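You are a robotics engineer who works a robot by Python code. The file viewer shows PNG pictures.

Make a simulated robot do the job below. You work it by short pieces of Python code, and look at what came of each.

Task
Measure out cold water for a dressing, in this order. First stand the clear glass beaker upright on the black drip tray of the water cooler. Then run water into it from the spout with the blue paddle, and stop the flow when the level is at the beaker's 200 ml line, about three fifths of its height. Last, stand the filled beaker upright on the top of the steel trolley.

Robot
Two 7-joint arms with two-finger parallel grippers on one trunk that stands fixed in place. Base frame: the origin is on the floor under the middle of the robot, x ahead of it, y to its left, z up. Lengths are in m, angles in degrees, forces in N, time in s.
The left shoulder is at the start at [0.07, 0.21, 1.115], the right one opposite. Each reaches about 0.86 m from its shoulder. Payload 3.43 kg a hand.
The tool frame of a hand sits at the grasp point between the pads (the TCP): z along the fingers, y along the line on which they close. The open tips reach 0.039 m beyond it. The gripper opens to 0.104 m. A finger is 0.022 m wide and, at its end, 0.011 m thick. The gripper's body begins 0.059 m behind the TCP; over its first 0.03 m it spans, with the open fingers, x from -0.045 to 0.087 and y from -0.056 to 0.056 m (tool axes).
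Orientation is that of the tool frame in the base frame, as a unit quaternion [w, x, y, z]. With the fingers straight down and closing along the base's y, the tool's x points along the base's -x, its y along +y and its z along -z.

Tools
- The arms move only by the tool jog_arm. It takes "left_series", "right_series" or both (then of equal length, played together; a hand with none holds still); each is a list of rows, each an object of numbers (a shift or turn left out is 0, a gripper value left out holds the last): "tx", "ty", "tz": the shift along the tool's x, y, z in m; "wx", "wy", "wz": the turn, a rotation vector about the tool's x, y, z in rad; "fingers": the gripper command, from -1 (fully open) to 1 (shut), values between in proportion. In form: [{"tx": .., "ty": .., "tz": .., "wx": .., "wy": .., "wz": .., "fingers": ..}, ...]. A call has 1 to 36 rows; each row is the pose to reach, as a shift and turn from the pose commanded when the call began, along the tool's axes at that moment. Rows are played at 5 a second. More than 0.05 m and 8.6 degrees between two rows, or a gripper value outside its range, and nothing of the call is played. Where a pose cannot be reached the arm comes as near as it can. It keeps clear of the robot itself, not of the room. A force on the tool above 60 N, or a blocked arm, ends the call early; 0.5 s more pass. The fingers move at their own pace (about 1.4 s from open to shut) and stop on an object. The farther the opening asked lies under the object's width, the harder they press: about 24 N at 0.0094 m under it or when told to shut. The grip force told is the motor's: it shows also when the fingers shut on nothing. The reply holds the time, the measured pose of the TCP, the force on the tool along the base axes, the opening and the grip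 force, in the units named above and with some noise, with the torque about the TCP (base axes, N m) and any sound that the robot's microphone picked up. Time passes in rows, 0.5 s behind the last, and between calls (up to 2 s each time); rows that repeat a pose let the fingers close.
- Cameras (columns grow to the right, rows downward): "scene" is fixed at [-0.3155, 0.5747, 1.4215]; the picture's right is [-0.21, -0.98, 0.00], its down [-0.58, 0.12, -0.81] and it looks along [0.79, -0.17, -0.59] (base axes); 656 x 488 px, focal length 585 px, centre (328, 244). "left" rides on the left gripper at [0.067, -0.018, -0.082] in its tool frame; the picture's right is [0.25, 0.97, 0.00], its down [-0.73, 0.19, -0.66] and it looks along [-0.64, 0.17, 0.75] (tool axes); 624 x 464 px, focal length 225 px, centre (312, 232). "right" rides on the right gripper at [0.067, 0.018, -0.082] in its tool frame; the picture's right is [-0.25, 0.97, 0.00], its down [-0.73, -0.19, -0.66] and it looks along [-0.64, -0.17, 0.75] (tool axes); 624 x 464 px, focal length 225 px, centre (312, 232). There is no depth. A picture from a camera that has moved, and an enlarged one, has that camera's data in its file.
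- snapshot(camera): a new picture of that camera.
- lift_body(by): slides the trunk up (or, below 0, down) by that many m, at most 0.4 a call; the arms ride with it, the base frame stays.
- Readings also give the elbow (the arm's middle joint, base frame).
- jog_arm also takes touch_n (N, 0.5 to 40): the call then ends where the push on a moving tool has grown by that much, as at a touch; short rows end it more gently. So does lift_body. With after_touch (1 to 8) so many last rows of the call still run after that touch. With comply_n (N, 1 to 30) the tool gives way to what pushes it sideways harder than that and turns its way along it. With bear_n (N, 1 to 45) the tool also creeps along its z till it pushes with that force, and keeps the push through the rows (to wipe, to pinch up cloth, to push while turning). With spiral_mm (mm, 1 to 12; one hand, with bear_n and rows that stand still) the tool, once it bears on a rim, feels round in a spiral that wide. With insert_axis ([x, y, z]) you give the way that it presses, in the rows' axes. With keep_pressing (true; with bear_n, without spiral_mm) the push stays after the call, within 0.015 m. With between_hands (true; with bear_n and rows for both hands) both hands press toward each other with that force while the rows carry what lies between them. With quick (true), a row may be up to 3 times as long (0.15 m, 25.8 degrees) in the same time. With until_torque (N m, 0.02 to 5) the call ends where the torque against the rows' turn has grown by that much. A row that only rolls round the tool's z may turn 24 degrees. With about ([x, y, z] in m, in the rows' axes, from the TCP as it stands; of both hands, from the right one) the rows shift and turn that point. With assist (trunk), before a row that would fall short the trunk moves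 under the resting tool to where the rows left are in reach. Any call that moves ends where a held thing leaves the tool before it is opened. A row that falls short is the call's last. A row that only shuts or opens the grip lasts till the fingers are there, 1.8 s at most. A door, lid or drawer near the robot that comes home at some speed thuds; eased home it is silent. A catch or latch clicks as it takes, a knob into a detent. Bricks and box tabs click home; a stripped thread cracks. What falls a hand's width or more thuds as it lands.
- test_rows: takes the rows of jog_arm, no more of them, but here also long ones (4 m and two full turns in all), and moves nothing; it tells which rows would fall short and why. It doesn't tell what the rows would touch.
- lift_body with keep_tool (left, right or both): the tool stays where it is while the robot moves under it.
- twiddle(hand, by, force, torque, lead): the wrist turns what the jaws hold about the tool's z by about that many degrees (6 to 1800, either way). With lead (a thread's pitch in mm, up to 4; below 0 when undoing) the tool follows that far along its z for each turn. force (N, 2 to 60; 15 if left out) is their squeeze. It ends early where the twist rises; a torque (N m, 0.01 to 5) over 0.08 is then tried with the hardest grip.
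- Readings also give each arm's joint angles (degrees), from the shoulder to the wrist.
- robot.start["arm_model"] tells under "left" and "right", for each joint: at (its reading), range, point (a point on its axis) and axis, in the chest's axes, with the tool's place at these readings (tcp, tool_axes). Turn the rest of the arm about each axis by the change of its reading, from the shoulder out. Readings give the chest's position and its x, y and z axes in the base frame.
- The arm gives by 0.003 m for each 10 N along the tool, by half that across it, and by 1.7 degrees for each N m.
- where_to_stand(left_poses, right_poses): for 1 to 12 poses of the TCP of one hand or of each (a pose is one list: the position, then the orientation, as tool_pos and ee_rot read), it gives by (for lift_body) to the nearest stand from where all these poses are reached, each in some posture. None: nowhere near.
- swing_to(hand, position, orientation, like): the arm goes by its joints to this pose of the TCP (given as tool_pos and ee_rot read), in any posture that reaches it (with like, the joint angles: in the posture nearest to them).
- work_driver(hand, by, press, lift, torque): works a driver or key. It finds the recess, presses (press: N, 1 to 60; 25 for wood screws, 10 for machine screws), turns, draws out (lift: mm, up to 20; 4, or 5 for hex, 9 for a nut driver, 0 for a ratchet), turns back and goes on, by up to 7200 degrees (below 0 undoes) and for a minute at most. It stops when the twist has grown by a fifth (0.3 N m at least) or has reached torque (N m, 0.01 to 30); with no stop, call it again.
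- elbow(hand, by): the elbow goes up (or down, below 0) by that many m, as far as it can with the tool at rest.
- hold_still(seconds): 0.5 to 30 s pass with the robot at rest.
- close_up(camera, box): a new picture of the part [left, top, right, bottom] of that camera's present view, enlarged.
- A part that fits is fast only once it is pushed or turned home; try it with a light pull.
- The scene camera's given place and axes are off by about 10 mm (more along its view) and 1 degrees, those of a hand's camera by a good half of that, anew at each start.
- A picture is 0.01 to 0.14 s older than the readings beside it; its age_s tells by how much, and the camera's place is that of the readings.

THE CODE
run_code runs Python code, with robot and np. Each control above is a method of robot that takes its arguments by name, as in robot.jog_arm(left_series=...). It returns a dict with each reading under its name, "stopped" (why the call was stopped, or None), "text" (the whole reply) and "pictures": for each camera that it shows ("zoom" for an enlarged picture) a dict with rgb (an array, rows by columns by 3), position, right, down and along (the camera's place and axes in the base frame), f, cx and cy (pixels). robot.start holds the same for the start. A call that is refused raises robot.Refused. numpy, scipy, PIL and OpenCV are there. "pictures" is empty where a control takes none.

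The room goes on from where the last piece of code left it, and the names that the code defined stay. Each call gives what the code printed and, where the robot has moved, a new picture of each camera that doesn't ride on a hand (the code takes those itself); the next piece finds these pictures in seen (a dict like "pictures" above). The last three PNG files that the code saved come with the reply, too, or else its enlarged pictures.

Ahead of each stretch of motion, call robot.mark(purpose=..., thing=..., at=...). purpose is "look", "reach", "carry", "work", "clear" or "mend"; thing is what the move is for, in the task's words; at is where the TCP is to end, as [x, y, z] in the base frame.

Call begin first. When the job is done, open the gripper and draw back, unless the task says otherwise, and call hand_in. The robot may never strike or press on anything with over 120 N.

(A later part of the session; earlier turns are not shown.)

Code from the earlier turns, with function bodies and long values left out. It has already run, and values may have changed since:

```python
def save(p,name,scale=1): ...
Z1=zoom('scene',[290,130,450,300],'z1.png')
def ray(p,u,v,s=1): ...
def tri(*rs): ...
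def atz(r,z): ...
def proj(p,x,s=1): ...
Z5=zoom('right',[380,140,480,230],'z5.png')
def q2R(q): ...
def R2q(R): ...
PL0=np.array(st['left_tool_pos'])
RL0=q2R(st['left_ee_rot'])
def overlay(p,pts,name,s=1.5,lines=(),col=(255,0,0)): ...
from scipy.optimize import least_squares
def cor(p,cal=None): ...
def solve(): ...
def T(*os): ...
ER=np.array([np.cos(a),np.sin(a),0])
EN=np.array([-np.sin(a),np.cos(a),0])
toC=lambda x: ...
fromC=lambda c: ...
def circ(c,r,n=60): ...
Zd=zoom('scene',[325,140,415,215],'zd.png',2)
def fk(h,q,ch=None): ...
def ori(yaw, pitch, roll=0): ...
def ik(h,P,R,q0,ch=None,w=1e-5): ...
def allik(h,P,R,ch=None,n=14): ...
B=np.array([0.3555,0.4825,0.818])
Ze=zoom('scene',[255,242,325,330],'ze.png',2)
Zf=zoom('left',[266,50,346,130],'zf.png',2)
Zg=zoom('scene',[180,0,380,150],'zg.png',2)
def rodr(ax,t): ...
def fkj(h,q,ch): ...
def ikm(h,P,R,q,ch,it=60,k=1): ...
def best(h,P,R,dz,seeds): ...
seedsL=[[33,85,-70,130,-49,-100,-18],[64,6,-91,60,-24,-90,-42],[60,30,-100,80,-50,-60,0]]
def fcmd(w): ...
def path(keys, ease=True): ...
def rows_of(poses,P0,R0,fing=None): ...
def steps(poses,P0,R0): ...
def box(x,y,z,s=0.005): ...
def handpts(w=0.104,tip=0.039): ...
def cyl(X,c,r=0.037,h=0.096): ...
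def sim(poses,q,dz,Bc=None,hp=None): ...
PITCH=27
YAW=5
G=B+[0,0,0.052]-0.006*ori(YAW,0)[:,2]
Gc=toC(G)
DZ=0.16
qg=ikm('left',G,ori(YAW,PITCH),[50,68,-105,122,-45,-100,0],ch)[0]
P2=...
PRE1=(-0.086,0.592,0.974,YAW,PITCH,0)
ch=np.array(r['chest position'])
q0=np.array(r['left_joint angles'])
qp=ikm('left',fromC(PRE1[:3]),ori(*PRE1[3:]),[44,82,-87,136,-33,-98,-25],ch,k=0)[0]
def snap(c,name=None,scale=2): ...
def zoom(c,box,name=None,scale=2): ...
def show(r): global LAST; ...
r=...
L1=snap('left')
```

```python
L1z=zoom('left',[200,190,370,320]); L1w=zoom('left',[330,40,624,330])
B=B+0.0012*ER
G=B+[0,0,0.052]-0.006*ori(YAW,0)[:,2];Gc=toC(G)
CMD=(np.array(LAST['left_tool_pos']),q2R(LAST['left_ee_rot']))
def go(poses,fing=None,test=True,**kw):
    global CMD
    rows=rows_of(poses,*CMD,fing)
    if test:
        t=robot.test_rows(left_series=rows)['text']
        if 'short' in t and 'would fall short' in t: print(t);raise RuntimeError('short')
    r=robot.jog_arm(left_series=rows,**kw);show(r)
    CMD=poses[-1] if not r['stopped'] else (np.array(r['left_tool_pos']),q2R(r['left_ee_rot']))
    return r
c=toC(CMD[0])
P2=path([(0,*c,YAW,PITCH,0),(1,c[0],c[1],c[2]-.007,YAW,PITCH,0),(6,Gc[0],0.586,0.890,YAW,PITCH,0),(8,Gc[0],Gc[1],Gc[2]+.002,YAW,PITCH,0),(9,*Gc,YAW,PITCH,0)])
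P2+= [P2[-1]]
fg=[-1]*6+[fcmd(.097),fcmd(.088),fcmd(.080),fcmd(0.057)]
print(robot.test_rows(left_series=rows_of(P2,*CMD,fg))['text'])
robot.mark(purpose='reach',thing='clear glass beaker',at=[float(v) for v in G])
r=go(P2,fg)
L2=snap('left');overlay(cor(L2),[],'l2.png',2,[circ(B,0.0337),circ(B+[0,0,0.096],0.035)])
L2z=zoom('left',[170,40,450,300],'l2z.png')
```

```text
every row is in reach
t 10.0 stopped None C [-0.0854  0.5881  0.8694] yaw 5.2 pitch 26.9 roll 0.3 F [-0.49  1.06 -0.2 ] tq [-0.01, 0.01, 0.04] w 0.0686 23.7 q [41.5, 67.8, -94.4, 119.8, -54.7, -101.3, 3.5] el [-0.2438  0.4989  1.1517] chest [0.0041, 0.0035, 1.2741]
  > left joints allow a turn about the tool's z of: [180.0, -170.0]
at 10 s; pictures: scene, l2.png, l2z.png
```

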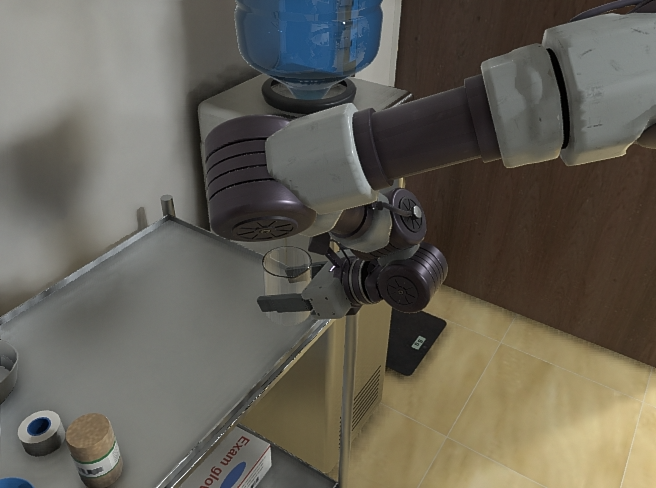

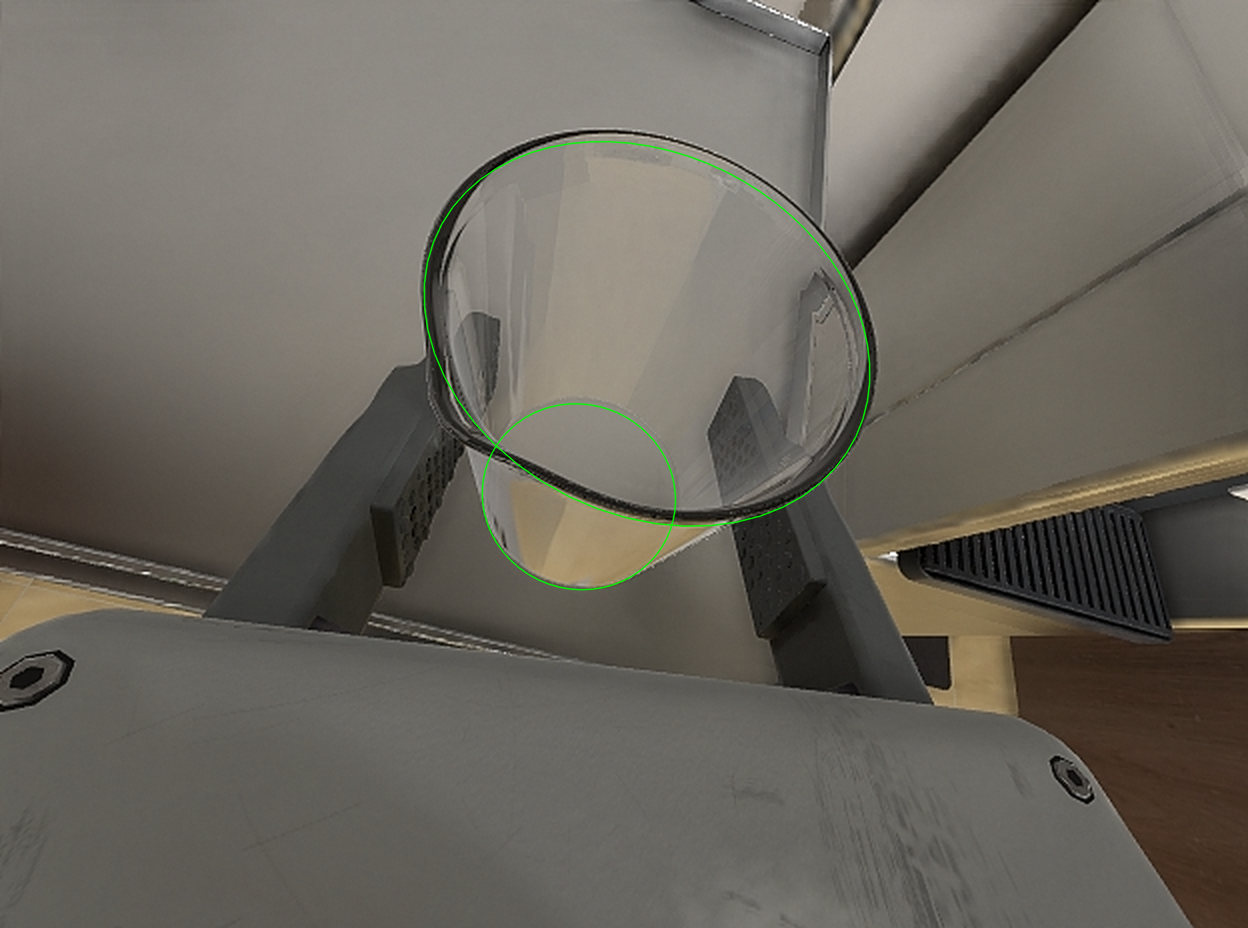

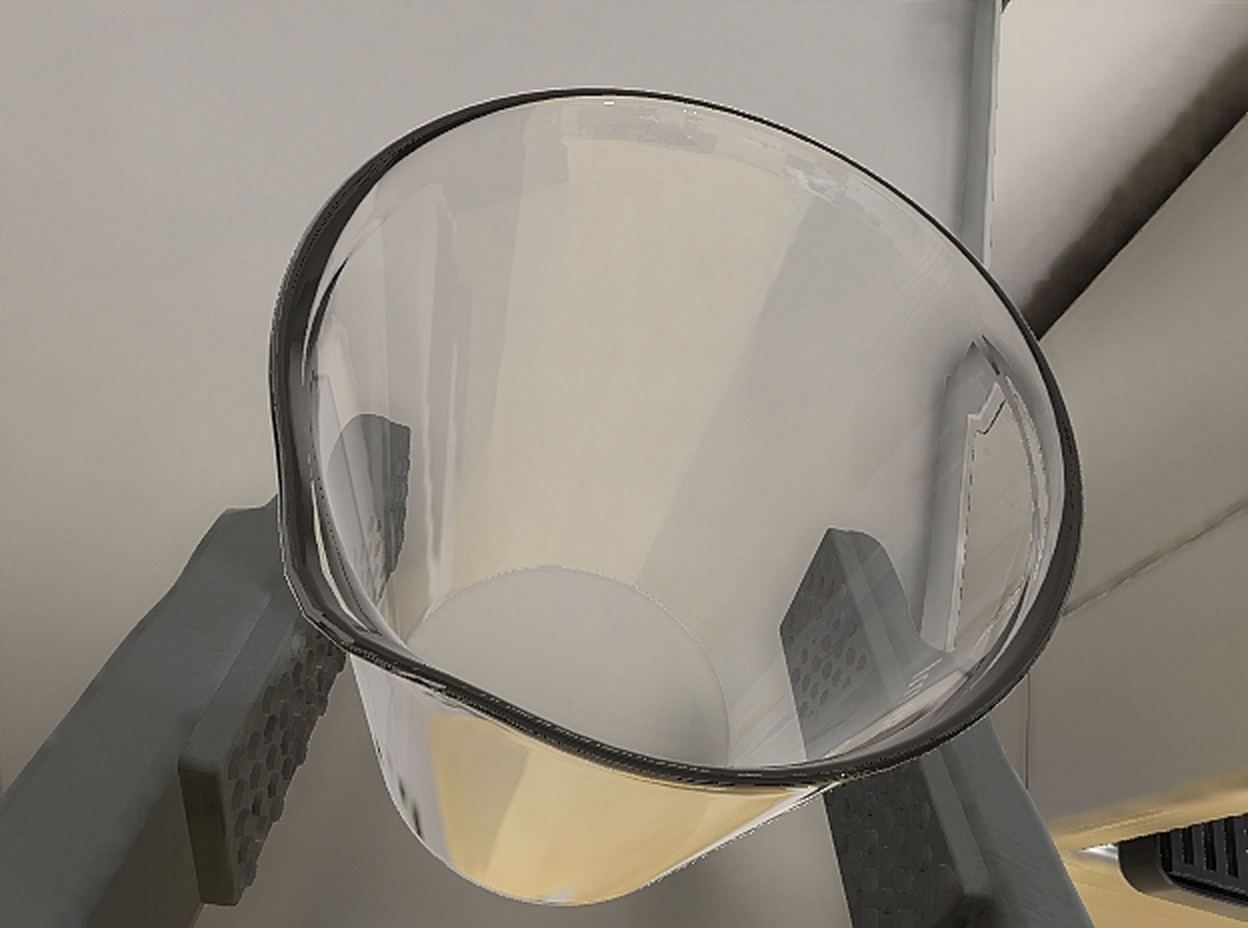

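```python
GP=np.array(LAST['left_tool_pos']);GR=q2R(LAST['left_ee_rot'])
L2w=zoom('left',[430,200,624,345])
c=toC(CMD[0])
P3=path([(0,*c,YAW,PITCH,0),(1,c[0],c[1],c[2]+.006,YAW,PITCH,0),(4,c[0]+.008,c[1],0.915,YAW,PITCH,0),(8,0.0,0.586,0.932,2,PITCH,0),(12,0.115,0.562,0.915,-3,PITCH,0),(17,0.218,0.553,0.838,-6,PITCH,0),(19,0.230,0.553,0.825,-6,PITCH,0)])
print(steps(P3,*CMD).max(0))
q=sim(P3,LAST['left_joint angles'],0.16)
robot.mark(purpose='carry',thing='clear glass beaker',at=[float(v) for v in fromC([0.246,0.688,0.725])])
r=go(P3)
L3=snap('left','l3.png')
print(proj(cor(L3),fromC([[0.246,0.709,0.815],[0.246,0.731,0.766],[0.358,0.709,0.815]])))
```

```text
[0.03227903 1.40343718]
1 [-0.085  0.587  0.876] e=0.000 m=15 [  47   69 -101  121  -51 -100    2] [-0.24  0.5   1.16] 
2 [-0.084  0.587  0.888] e=0.000 m=15 [  48   70 -100  123  -48 -100   -2] [-0.25  0.5   1.17] 
3 [-0.081  0.587  0.904] e=0.000 m=15 [  47   73  -98  126  -44 -100   -8] [-0.26  0.5   1.18] 
4 [-0.077  0.587  0.915] e=0.000 m=15 [  46   74  -95  128  -40 -100  -14] [-0.27  0.5   1.18] 
5 [-0.067  0.587  0.921] e=0.000 m=15 [  45   74  -92  129  -37 -100  -19] [-0.27  0.5   1.18] 
6 [-0.048  0.587  0.927] e=0.000 m=14 [  44   73  -89  129  -32 -101  -25] [-0.26  0.5   1.18] 
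7 [-0.024  0.586  0.931] e=0.000 m=13 [  43   70  -87  129  -28 -102  -31] [-0.25  0.5   1.17] 
8 [-0.     0.586  0.932] e=0.000 m=12 [  43   67  -85  128  -26 -103  -36] [-0.24  0.5   1.16] 
9 [0.026 0.582 0.931] e=0.000 m=11 [  43   64  -84  127  -24 -104  -40] [-0.22  0.51  1.14] 
10 [0.057 0.575 0.927] e=0.000 m=10 [  44   59  -84  125  -23 -105  -43] [-0.2   0.51  1.13] 
11 [0.088 0.567 0.921] e=0.000 m=8 [  45   54  -85  122  -22 -107  -45] [-0.17  0.51  1.11] 
12 [0.115 0.562 0.915] e=0.000 m=8 [  47   50  -86  119  -21 -107  -46] [-0.15  0.51  1.1 ] 
13 [0.14  0.559 0.904] e=0.000 m=9 [  49   46  -88  115  -20 -106  -46] [-0.12  0.51  1.1 ] 
14 [0.164 0.557 0.887] e=0.000 m=11 [  50   42  -91  110  -20 -104  -44] [-0.09  0.5   1.09] 
15 [0.187 0.555 0.868] e=0.000 m=13 [  52   38  -94  104  -20 -102  -43] [-0.07  0.5   1.09] 
16 [0.206 0.554 0.85 ] e=0.000 m=15 [  53   34  -97   98  -19 -100  -41] [-0.05  0.49  1.08] 
17 [0.218 0.553 0.838] e=0.000 m=17 [ 53  31 -98  94 -19 -98 -40] [-0.03  0.49  1.08] 
18 [0.226 0.553 0.83 ] e=0.000 m=18 [ 53  30 -99  92 -19 -97 -40] [-0.02  0.48  1.08] 
19 [0.23  0.553 0.825] e=0.000 m=19 [  53   29 -100   90  -19  -96  -39] [-0.02  0.48  1.07] 
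t 14.3 stopped None C [0.2307 0.5527 0.8226] yaw -6.1 pitch 27.0 roll 0.3 F [ 0.85  0.7  -0.7 ] tq [-0.03, 0.03, 0.02] w 0.0686 23.6 q [51.3, 27.8, -94.5, 88.8, -33.8, -97.3, -28.8] el [-0.0156  0.4763  1.0666] chest [0.005, 0.0022, 1.2736]
  > left joints allow a turn about the tool's z of: [180.0, -280.0]
[[328.60705273  40.72178016]
 [314.37062331  82.02307858]
 [452.52320706  74.3188866 ]]
at 14 s; pictures: scene, l3.png
```

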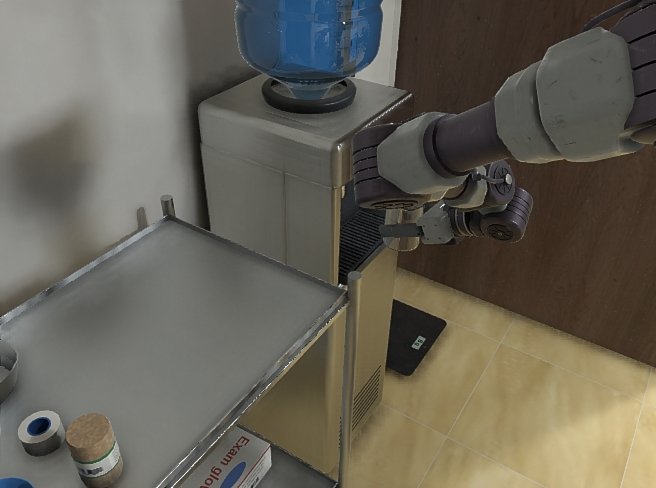

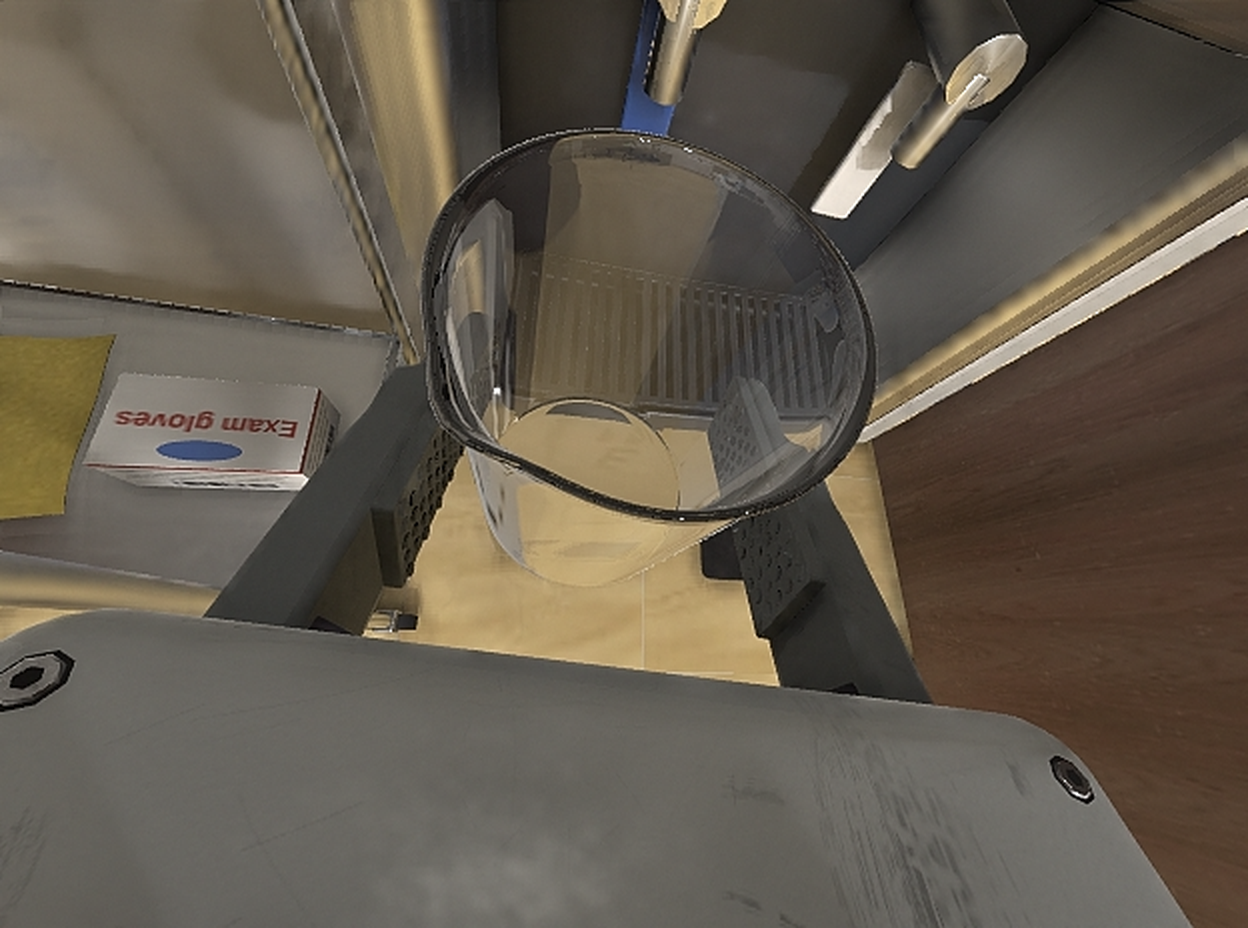

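```python
L3a=zoom('left',[270,0,390,90],'l3a.png');L3b=zoom('left',[385,0,545,120],'l3b.png');L3c=zoom('left',[200,60,460,250],'l3c.png')
```

```text
at 14 s; pictures: l3a.png, l3b.png, l3c.png
```

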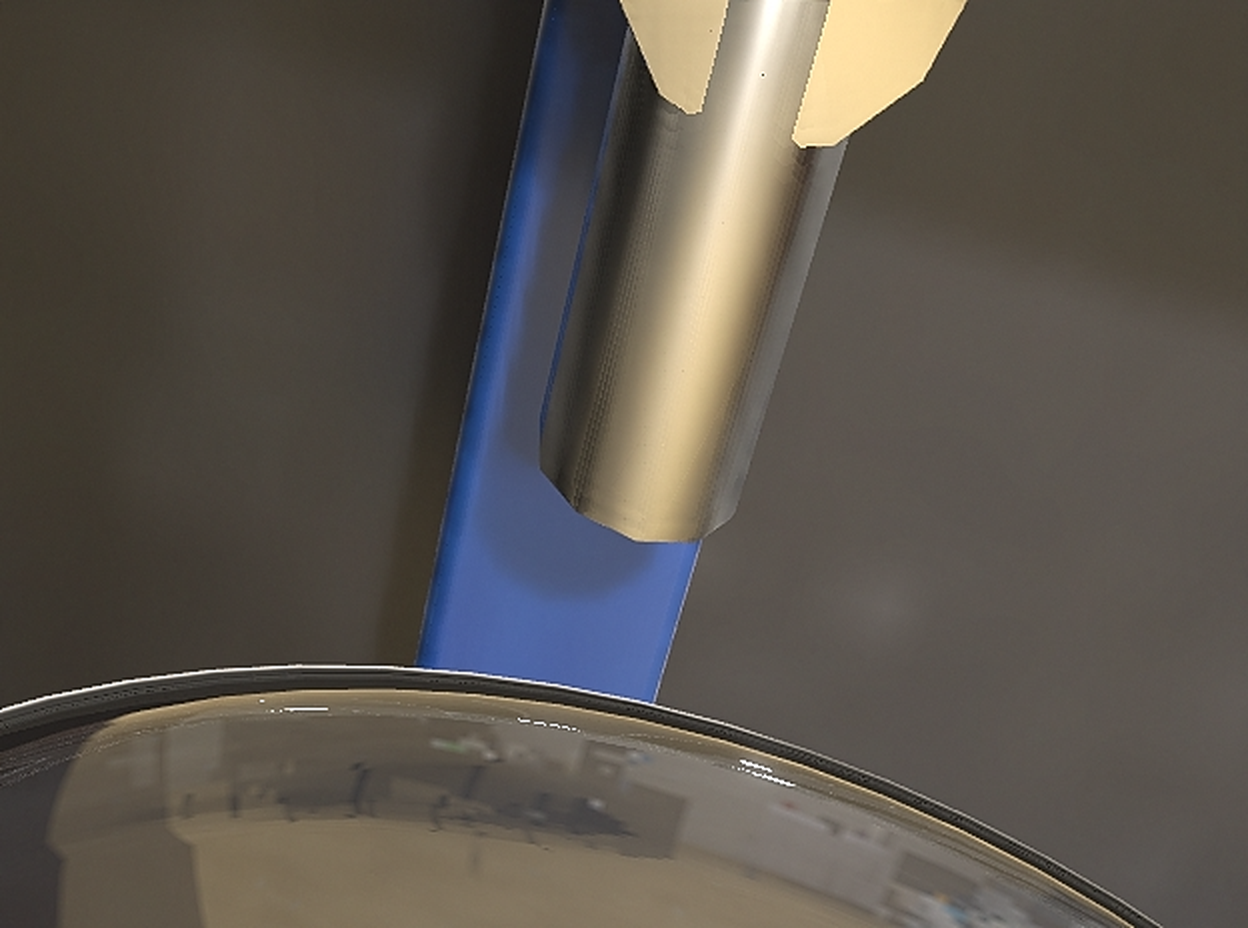

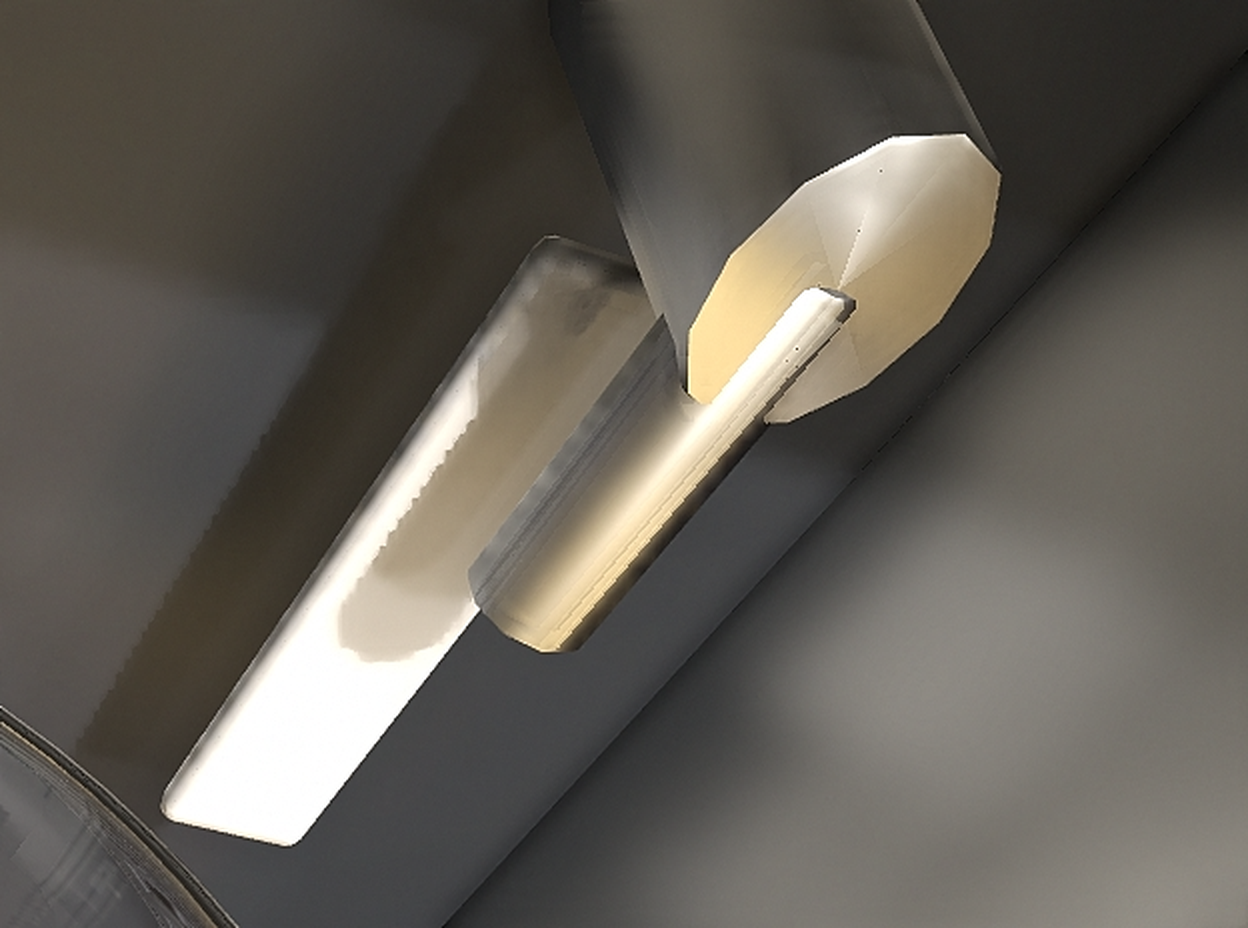

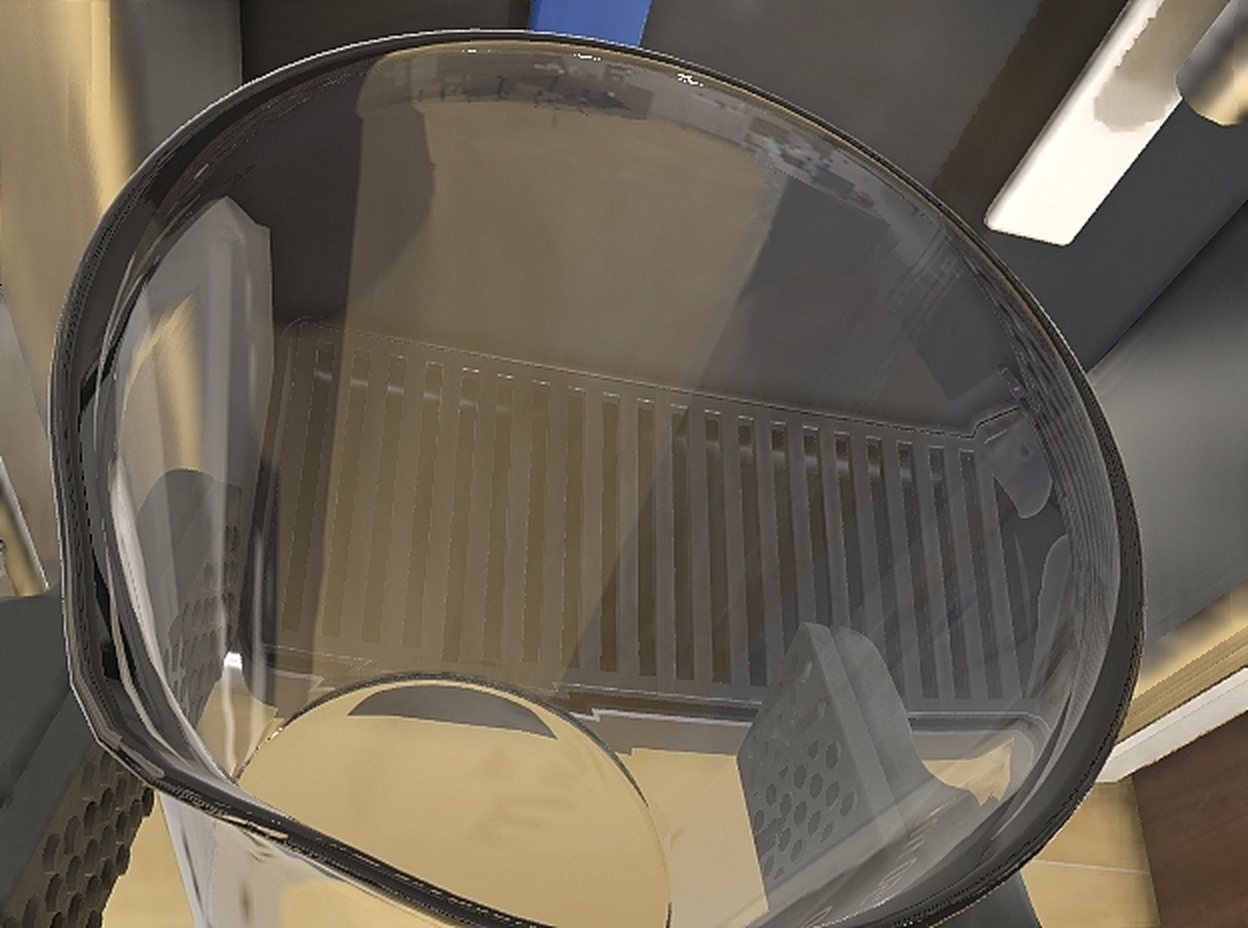

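```python
R3=snap('right','r3.png');S3=zoom('scene',[330,180,460,280],'s3.png');save(L2w,'l2w.png',2)
```

```text
at 14 s; pictures: r3.png, s3.png, l2w.png
```

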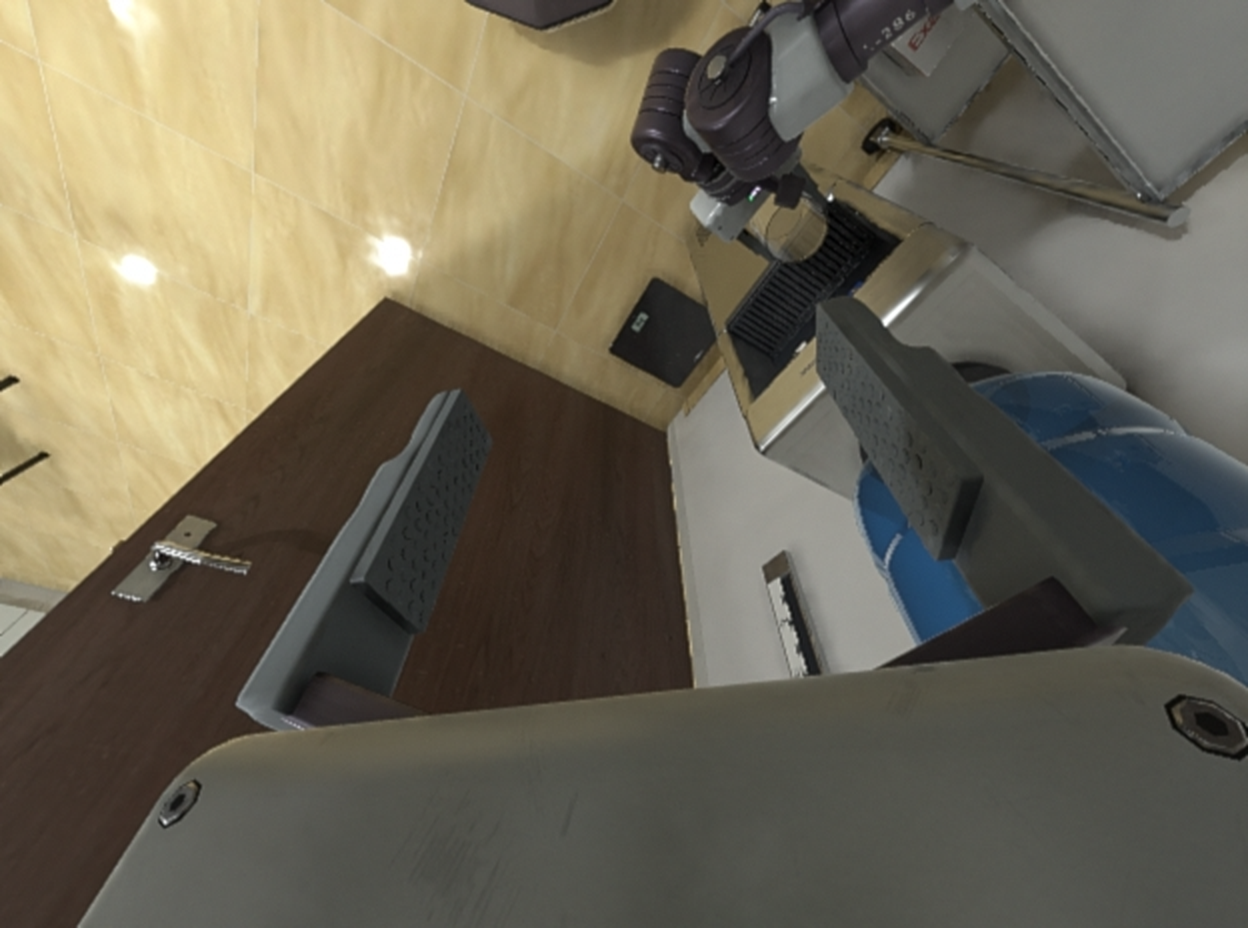

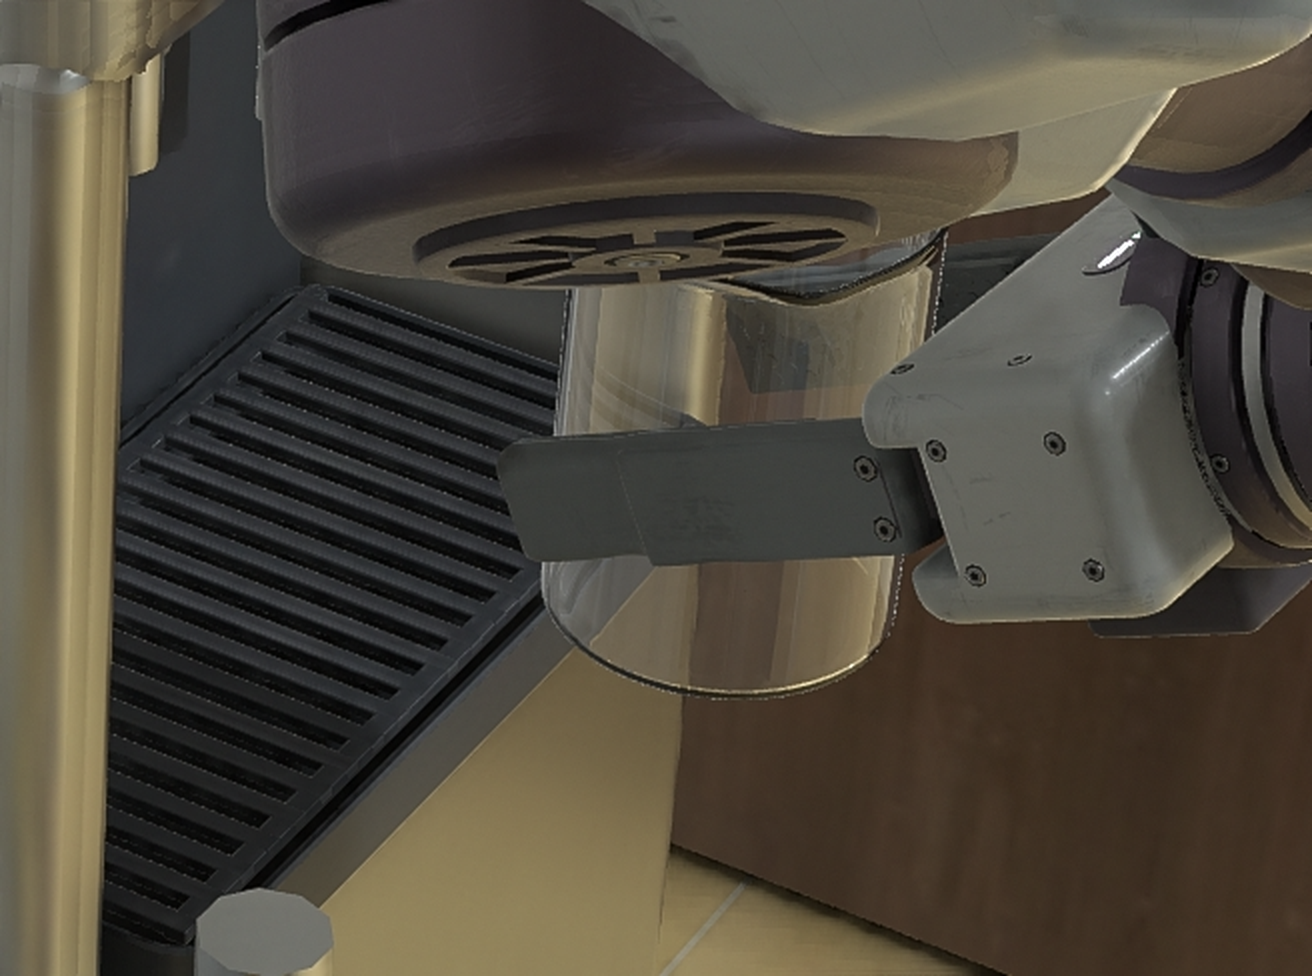

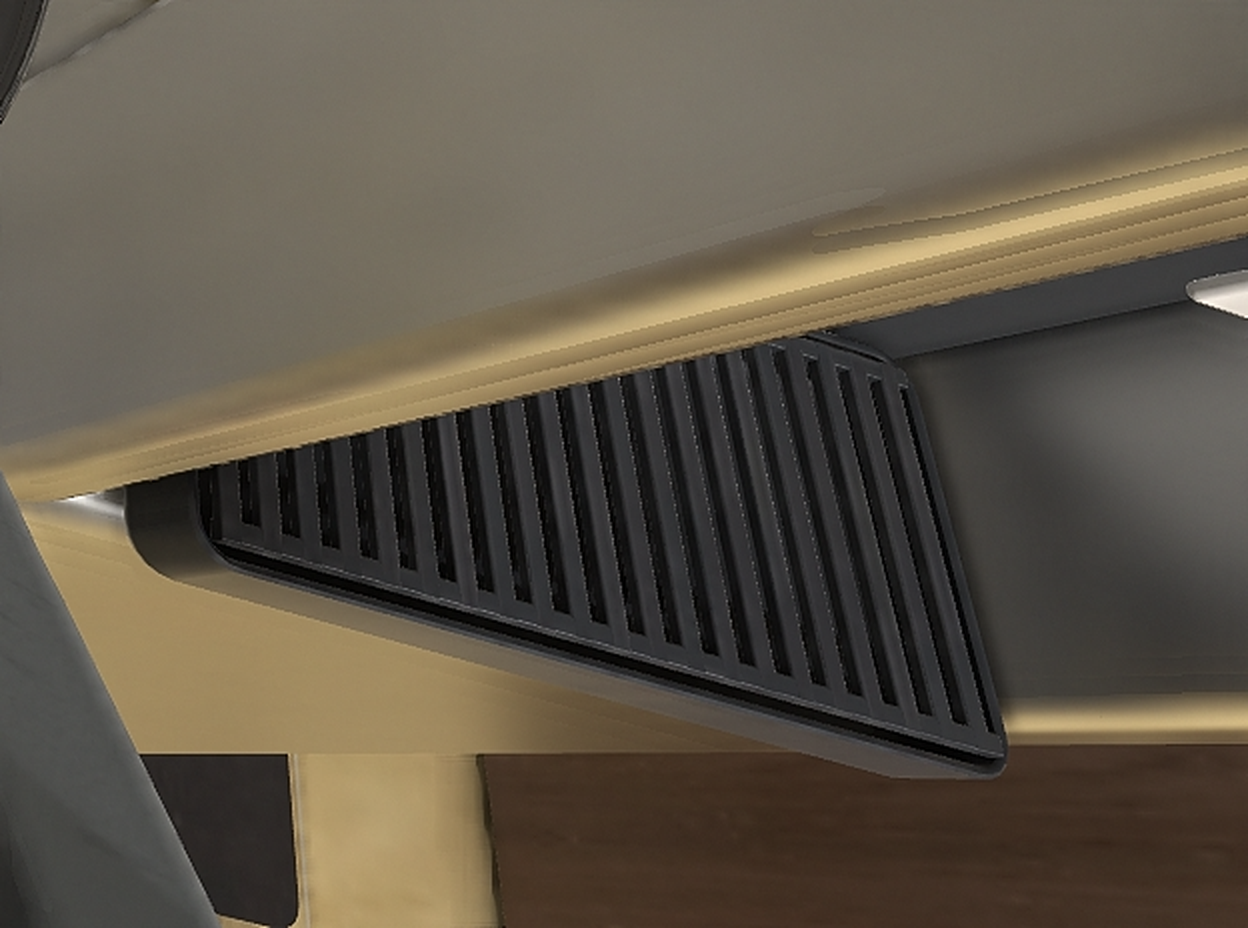

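```python
def TC(*os):
    x,e=T(*os);return toC(x),e
def atn(o,n):
    p,d=ray(cor(o[0]),*o[1:]);return toC(p+d*(n-p@EN)/(d@EN))
def atZ(o,z): return toC(atz(ray(cor(o[0]),*o[1:]),z))
print('wpad BR',TC((Zd,529,636,2),(L3b,296,849,2),(Z5,343,496,1.5)))
print('wpad BL',TC((Zd,466,686,2),(L3b,162,820,2)))
print('wspout',TC((Zd,627,437,2),(L3b,537,598,2)))
print('bspout',TC((Zd,267,727,2),(L3a,640,482,2)))
print('tray fb',TC((Zd,513,897,2),(L2w,895,360,2),(Z5,217,489,1.5)))
print('grid nf',TC((S3,188,941,2),(L2w,222,548,2),(Ze,1291,374,2)))
print('grid ff',TC((Z1,619,402,1.5),(L2w,1001,757,2),(Z5,27,372,1.5)))
n=TC((Zd,529,636,2),(L3b,296,849,2))[0][1]
print('blue pad edges',[atn((L3a,*u,2),n) for u in[(418,660),(657,700),(545,5),(702,545)]])
print('white pad top',atn((L3b,545,240,2),n),'valve face',atn((L3b,845,280,2),0.70),atn((L3b,965,135,2),0.70))
print('left back corner',atn((L3,499,60,2),0.762),'left wall front',atn((L3,440,10,2),0.66),atn((L3,458,180,2),0.66))
print('tray back',atZ((L3c,300,320,2),0.673),atZ((L3c,900,425,2),0.673),'front',atZ((L3c,700,708,2),0.673))
# beaker in the hand
rim=[(600,87),(720,103),(850,160),(980,260),(1062,390),(1083,500),(1060,630),(980,720),(850,775),(750,787),(620,772),(270,350),(300,240),(370,155),(480,102)]
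def fitrim(p,pts,z,s=2,r=None):
    X=np.array([atz(ray(cor(p),*u,s),z) for u in pts])[:,:2]
    f=least_squares(lambda v:np.hypot(*(X-v[:2]).T)-v[2],[*X.mean(0),0.035]);return toC([*f.x[:2],z]),round(f.x[2],4),np.abs(f.fun).max().round(4)
for z in(.912,.914,.916): print(fitrim(L2z,rim,z))
rimS=[(620,46),(760,72),(860,135),(897,215),(880,280),(343,220),(375,140),(480,70),(400,335),(500,383)]
rimF=[(288,470),(310,330),(300,620),(380,780),(500,858),(630,878),(790,835),(900,715),(953,500),(925,340)]
for z in(.912,.914,.916): print(fitrim(Ze,rimS,z),fitrim(Zf,rimF,z))
```

```text
wpad BR (array([0.3709, 0.7328, 0.763 ]), [0.0003, 0.0021, 0.0019])
wpad BL (array([0.3527, 0.7345, 0.7608]), [0.0006, 0.0006])
wspout (array([0.3642, 0.7132, 0.8108]), [0.0, 0.0])
bspout (array([0.2503, 0.7115, 0.8115]), [0.0012, 0.0012])
tray fb (array([0.42  , 0.7581, 0.6775]), [0.0028, 0.0027, 0.0017])
grid nf (array([0.1849, 0.6484, 0.6803]), [0.0024, 0.0034, 0.0011])
grid ff (array([0.4145, 0.6491, 0.6814]), [0.0025, 0.0019, 0.0011])
blue pad edges [array([0.2387, 0.7357, 0.7788]), array([0.2613, 0.7357, 0.7804]), array([0.2382, 0.7357, 0.8257]), array([0.2611, 0.7357, 0.7939])]
white pad top [0.3514 0.7357 0.8318] valve face [0.3589 0.7    0.849 ] [0.3588 0.7    0.86  ]
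left back corner [0.1799 0.762  0.7793] left wall front [0.1785 0.66   0.843 ] [0.1776 0.66   0.7952]
tray back [0.1941 0.7575 0.673 ] [0.3838 0.7594 0.673 ] front [0.3107 0.6474 0.673 ]
(array([-0.0848,  0.5972,  0.912 ]), np.float64(0.0378), np.float64(0.0005))
(array([-0.0851,  0.5952,  0.914 ]), np.float64(0.0364), np.float64(0.0005))
(array([-0.0855,  0.5932,  0.916 ]), np.float64(0.035), np.float64(0.0005))
(array([-0.0851,  0.5951,  0.912 ]), np.float64(0.0361), np.float64(0.0009)) (array([-0.0849,  0.5946,  0.912 ]), np.float64(0.036), np.float64(0.001))
(array([-0.0871,  0.5935,  0.914 ]), np.float64(0.036), np.float64(0.0009)) (array([-0.0851,  0.5943,  0.914 ]), np.float64(0.0358), np.float64(0.001))
(array([-0.0892,  0.592 ,  0.916 ]), np.float64(0.0358), np.float64(0.0009)) (array([-0.0854,  0.594 ,  0.916 ]), np.float64(0.0356), np.float64(0.001))
at 14 s; pictures: none, as the robot has not moved
```

```python
def tipat(p,u,v,s,P,R,x):
    o,d=ray(cor(p),u,v,s);o=R.T@(o-P);d=R.T@d;return (o+d*(x-o[0])/d[0]).round(4)
print(tipat(L2z,411,430,2,GP,GR,.011),tipat(L2z,831,528,2,GP,GR,.011),tipat(L2z,780,631,2,GP,GR,-.011))
Bt=GR.T@(fromC([-0.0851,0.5948,0.818])-GP);print('beaker base in tool',Bt, toC(GP))
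for dz in (0.05,0.06,0.075):
    for yaw in (18,24):
        R=ori(yaw,5);P=fromC([0.262,0.747,0.793])-0.048*R[:,2]
        print(dz,yaw,best('left',P,R,dz,seedsL),'|',best('left',P-0.07*R[:,2],R,dz,seedsL))
    print(dz,'tray',best('left',fromC([0.25,0.687,0.728]),ori(-6,27),dz,seedsL))
```

```text
[ 0.011  -0.0319  0.0275] [0.011  0.0341 0.0284] [-0.011   0.0343  0.0293]
beaker base in tool [-0.04286405  0.00116718  0.02911731] [-0.0854  0.5881  0.8694]
0.05 18 m=24 [  61    8 -100   35  -12  -91  -46] el=[0.11 0.43 0.99] | m=12 [  60    5  -92   42  -31 -103  -32] el=[0.12 0.42 0.98]
0.05 24 none | m=17 [ 59  -2 -96  26  -2 -98 -56] el=[0.15 0.38 0.98]
0.05 tray m=43 [  63   29 -104   69  -21  -72  -38] el=[0.   0.5  1.01]
0.06 18 m=26 [  59    6 -101   31   -5  -89  -51] el=[0.11 0.42 0.99] | m=14 [  59    4  -94   40  -27 -101  -34] el=[0.12 0.41 0.99]
0.06 24 none | m=13 [ 57  -7 -97  15   0 -92 -58] el=[0.16 0.35 0.98]
0.06 tray m=43 [  59   29 -102   68  -11  -72  -49] el=[-0.   0.5  1. ]
0.075 18 m=17 [  56    1 -101   19    0  -83  -55] el=[0.13 0.39 0.99] | m=16 [ 58   3 -98  36 -18 -99 -40] el=[0.12 0.4  1.  ]
0.075 24 none | none
0.075 tray m=44 [  58   28 -103   65   -8  -71  -50] el=[0.   0.49 1.01]
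at 14 s; pictures: none, as the robot has not moved
```

```python
def atr(o,r):
    p,d=ray(cor(o[0]),*o[1:]);return toC(p+d*(r-p@ER)/(d@ER))
print('ceiling',atr((L3,1100,1,2),0.428),atr((L3,1247,58,2),0.428),atn((L3,1100,1,2),0.762),atn((Zd,400,525,2),0.65),atn((Zd,900,130,2),0.65))
print('back right corner',atn((L3b,445,925,2),0.762),atn((L3b,1247,55,2),0.762))
def bx(x,y,z):
    c=np.array([[a,b,d] for a in x for b in y for d in z]);return [c[[i,j]] for i in range(8) for j in range(i) if bin(i^j).count('1')==1]
P3n=np.array(LAST['left_tool_pos']);R3n=q2R(LAST['left_ee_rot'])
def handlines(P,R,w,tip):
    L=bx((-.026,.026),(-.056,.056),(-.112,-.059))+bx((.05,.094),(-.042,.002),(-.116,-.068))+bx((-.045,-.026),(-.02,.02),(-.112,-.075))
    for s in(1,-1): L+=bx((-.011,.011),(s*w/2,s*(w/2+.011)),(tip-.085,tip))
    return [l@R.T+P for l in L]
S3b=zoom('scene',[370,160,540,280])
overlay(cor(S3b),[],'o1.png',2,handlines(P3n,R3n,.0686,.0285))
overlay(cor(Zg),[],'o2.png',2,handlines(PL0,RL0,.106,.039))
R3b=zoom('right',[310,40,450,145])
overlay(cor(R3b),[],'o3.png',2,handlines(P3n,R3n,.0686,.0285))
```

```text
ceiling [0.428  0.762  0.8579] [0.428  0.6883 0.8754] [0.428  0.762  0.8578] [0.1816 0.65   0.9009] [0.3267 0.65   0.9007]
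back right corner [0.4296 0.762  0.7338] [0.4294 0.762  0.8537]
at 14 s; pictures: o1.png, o2.png, o3.png
```

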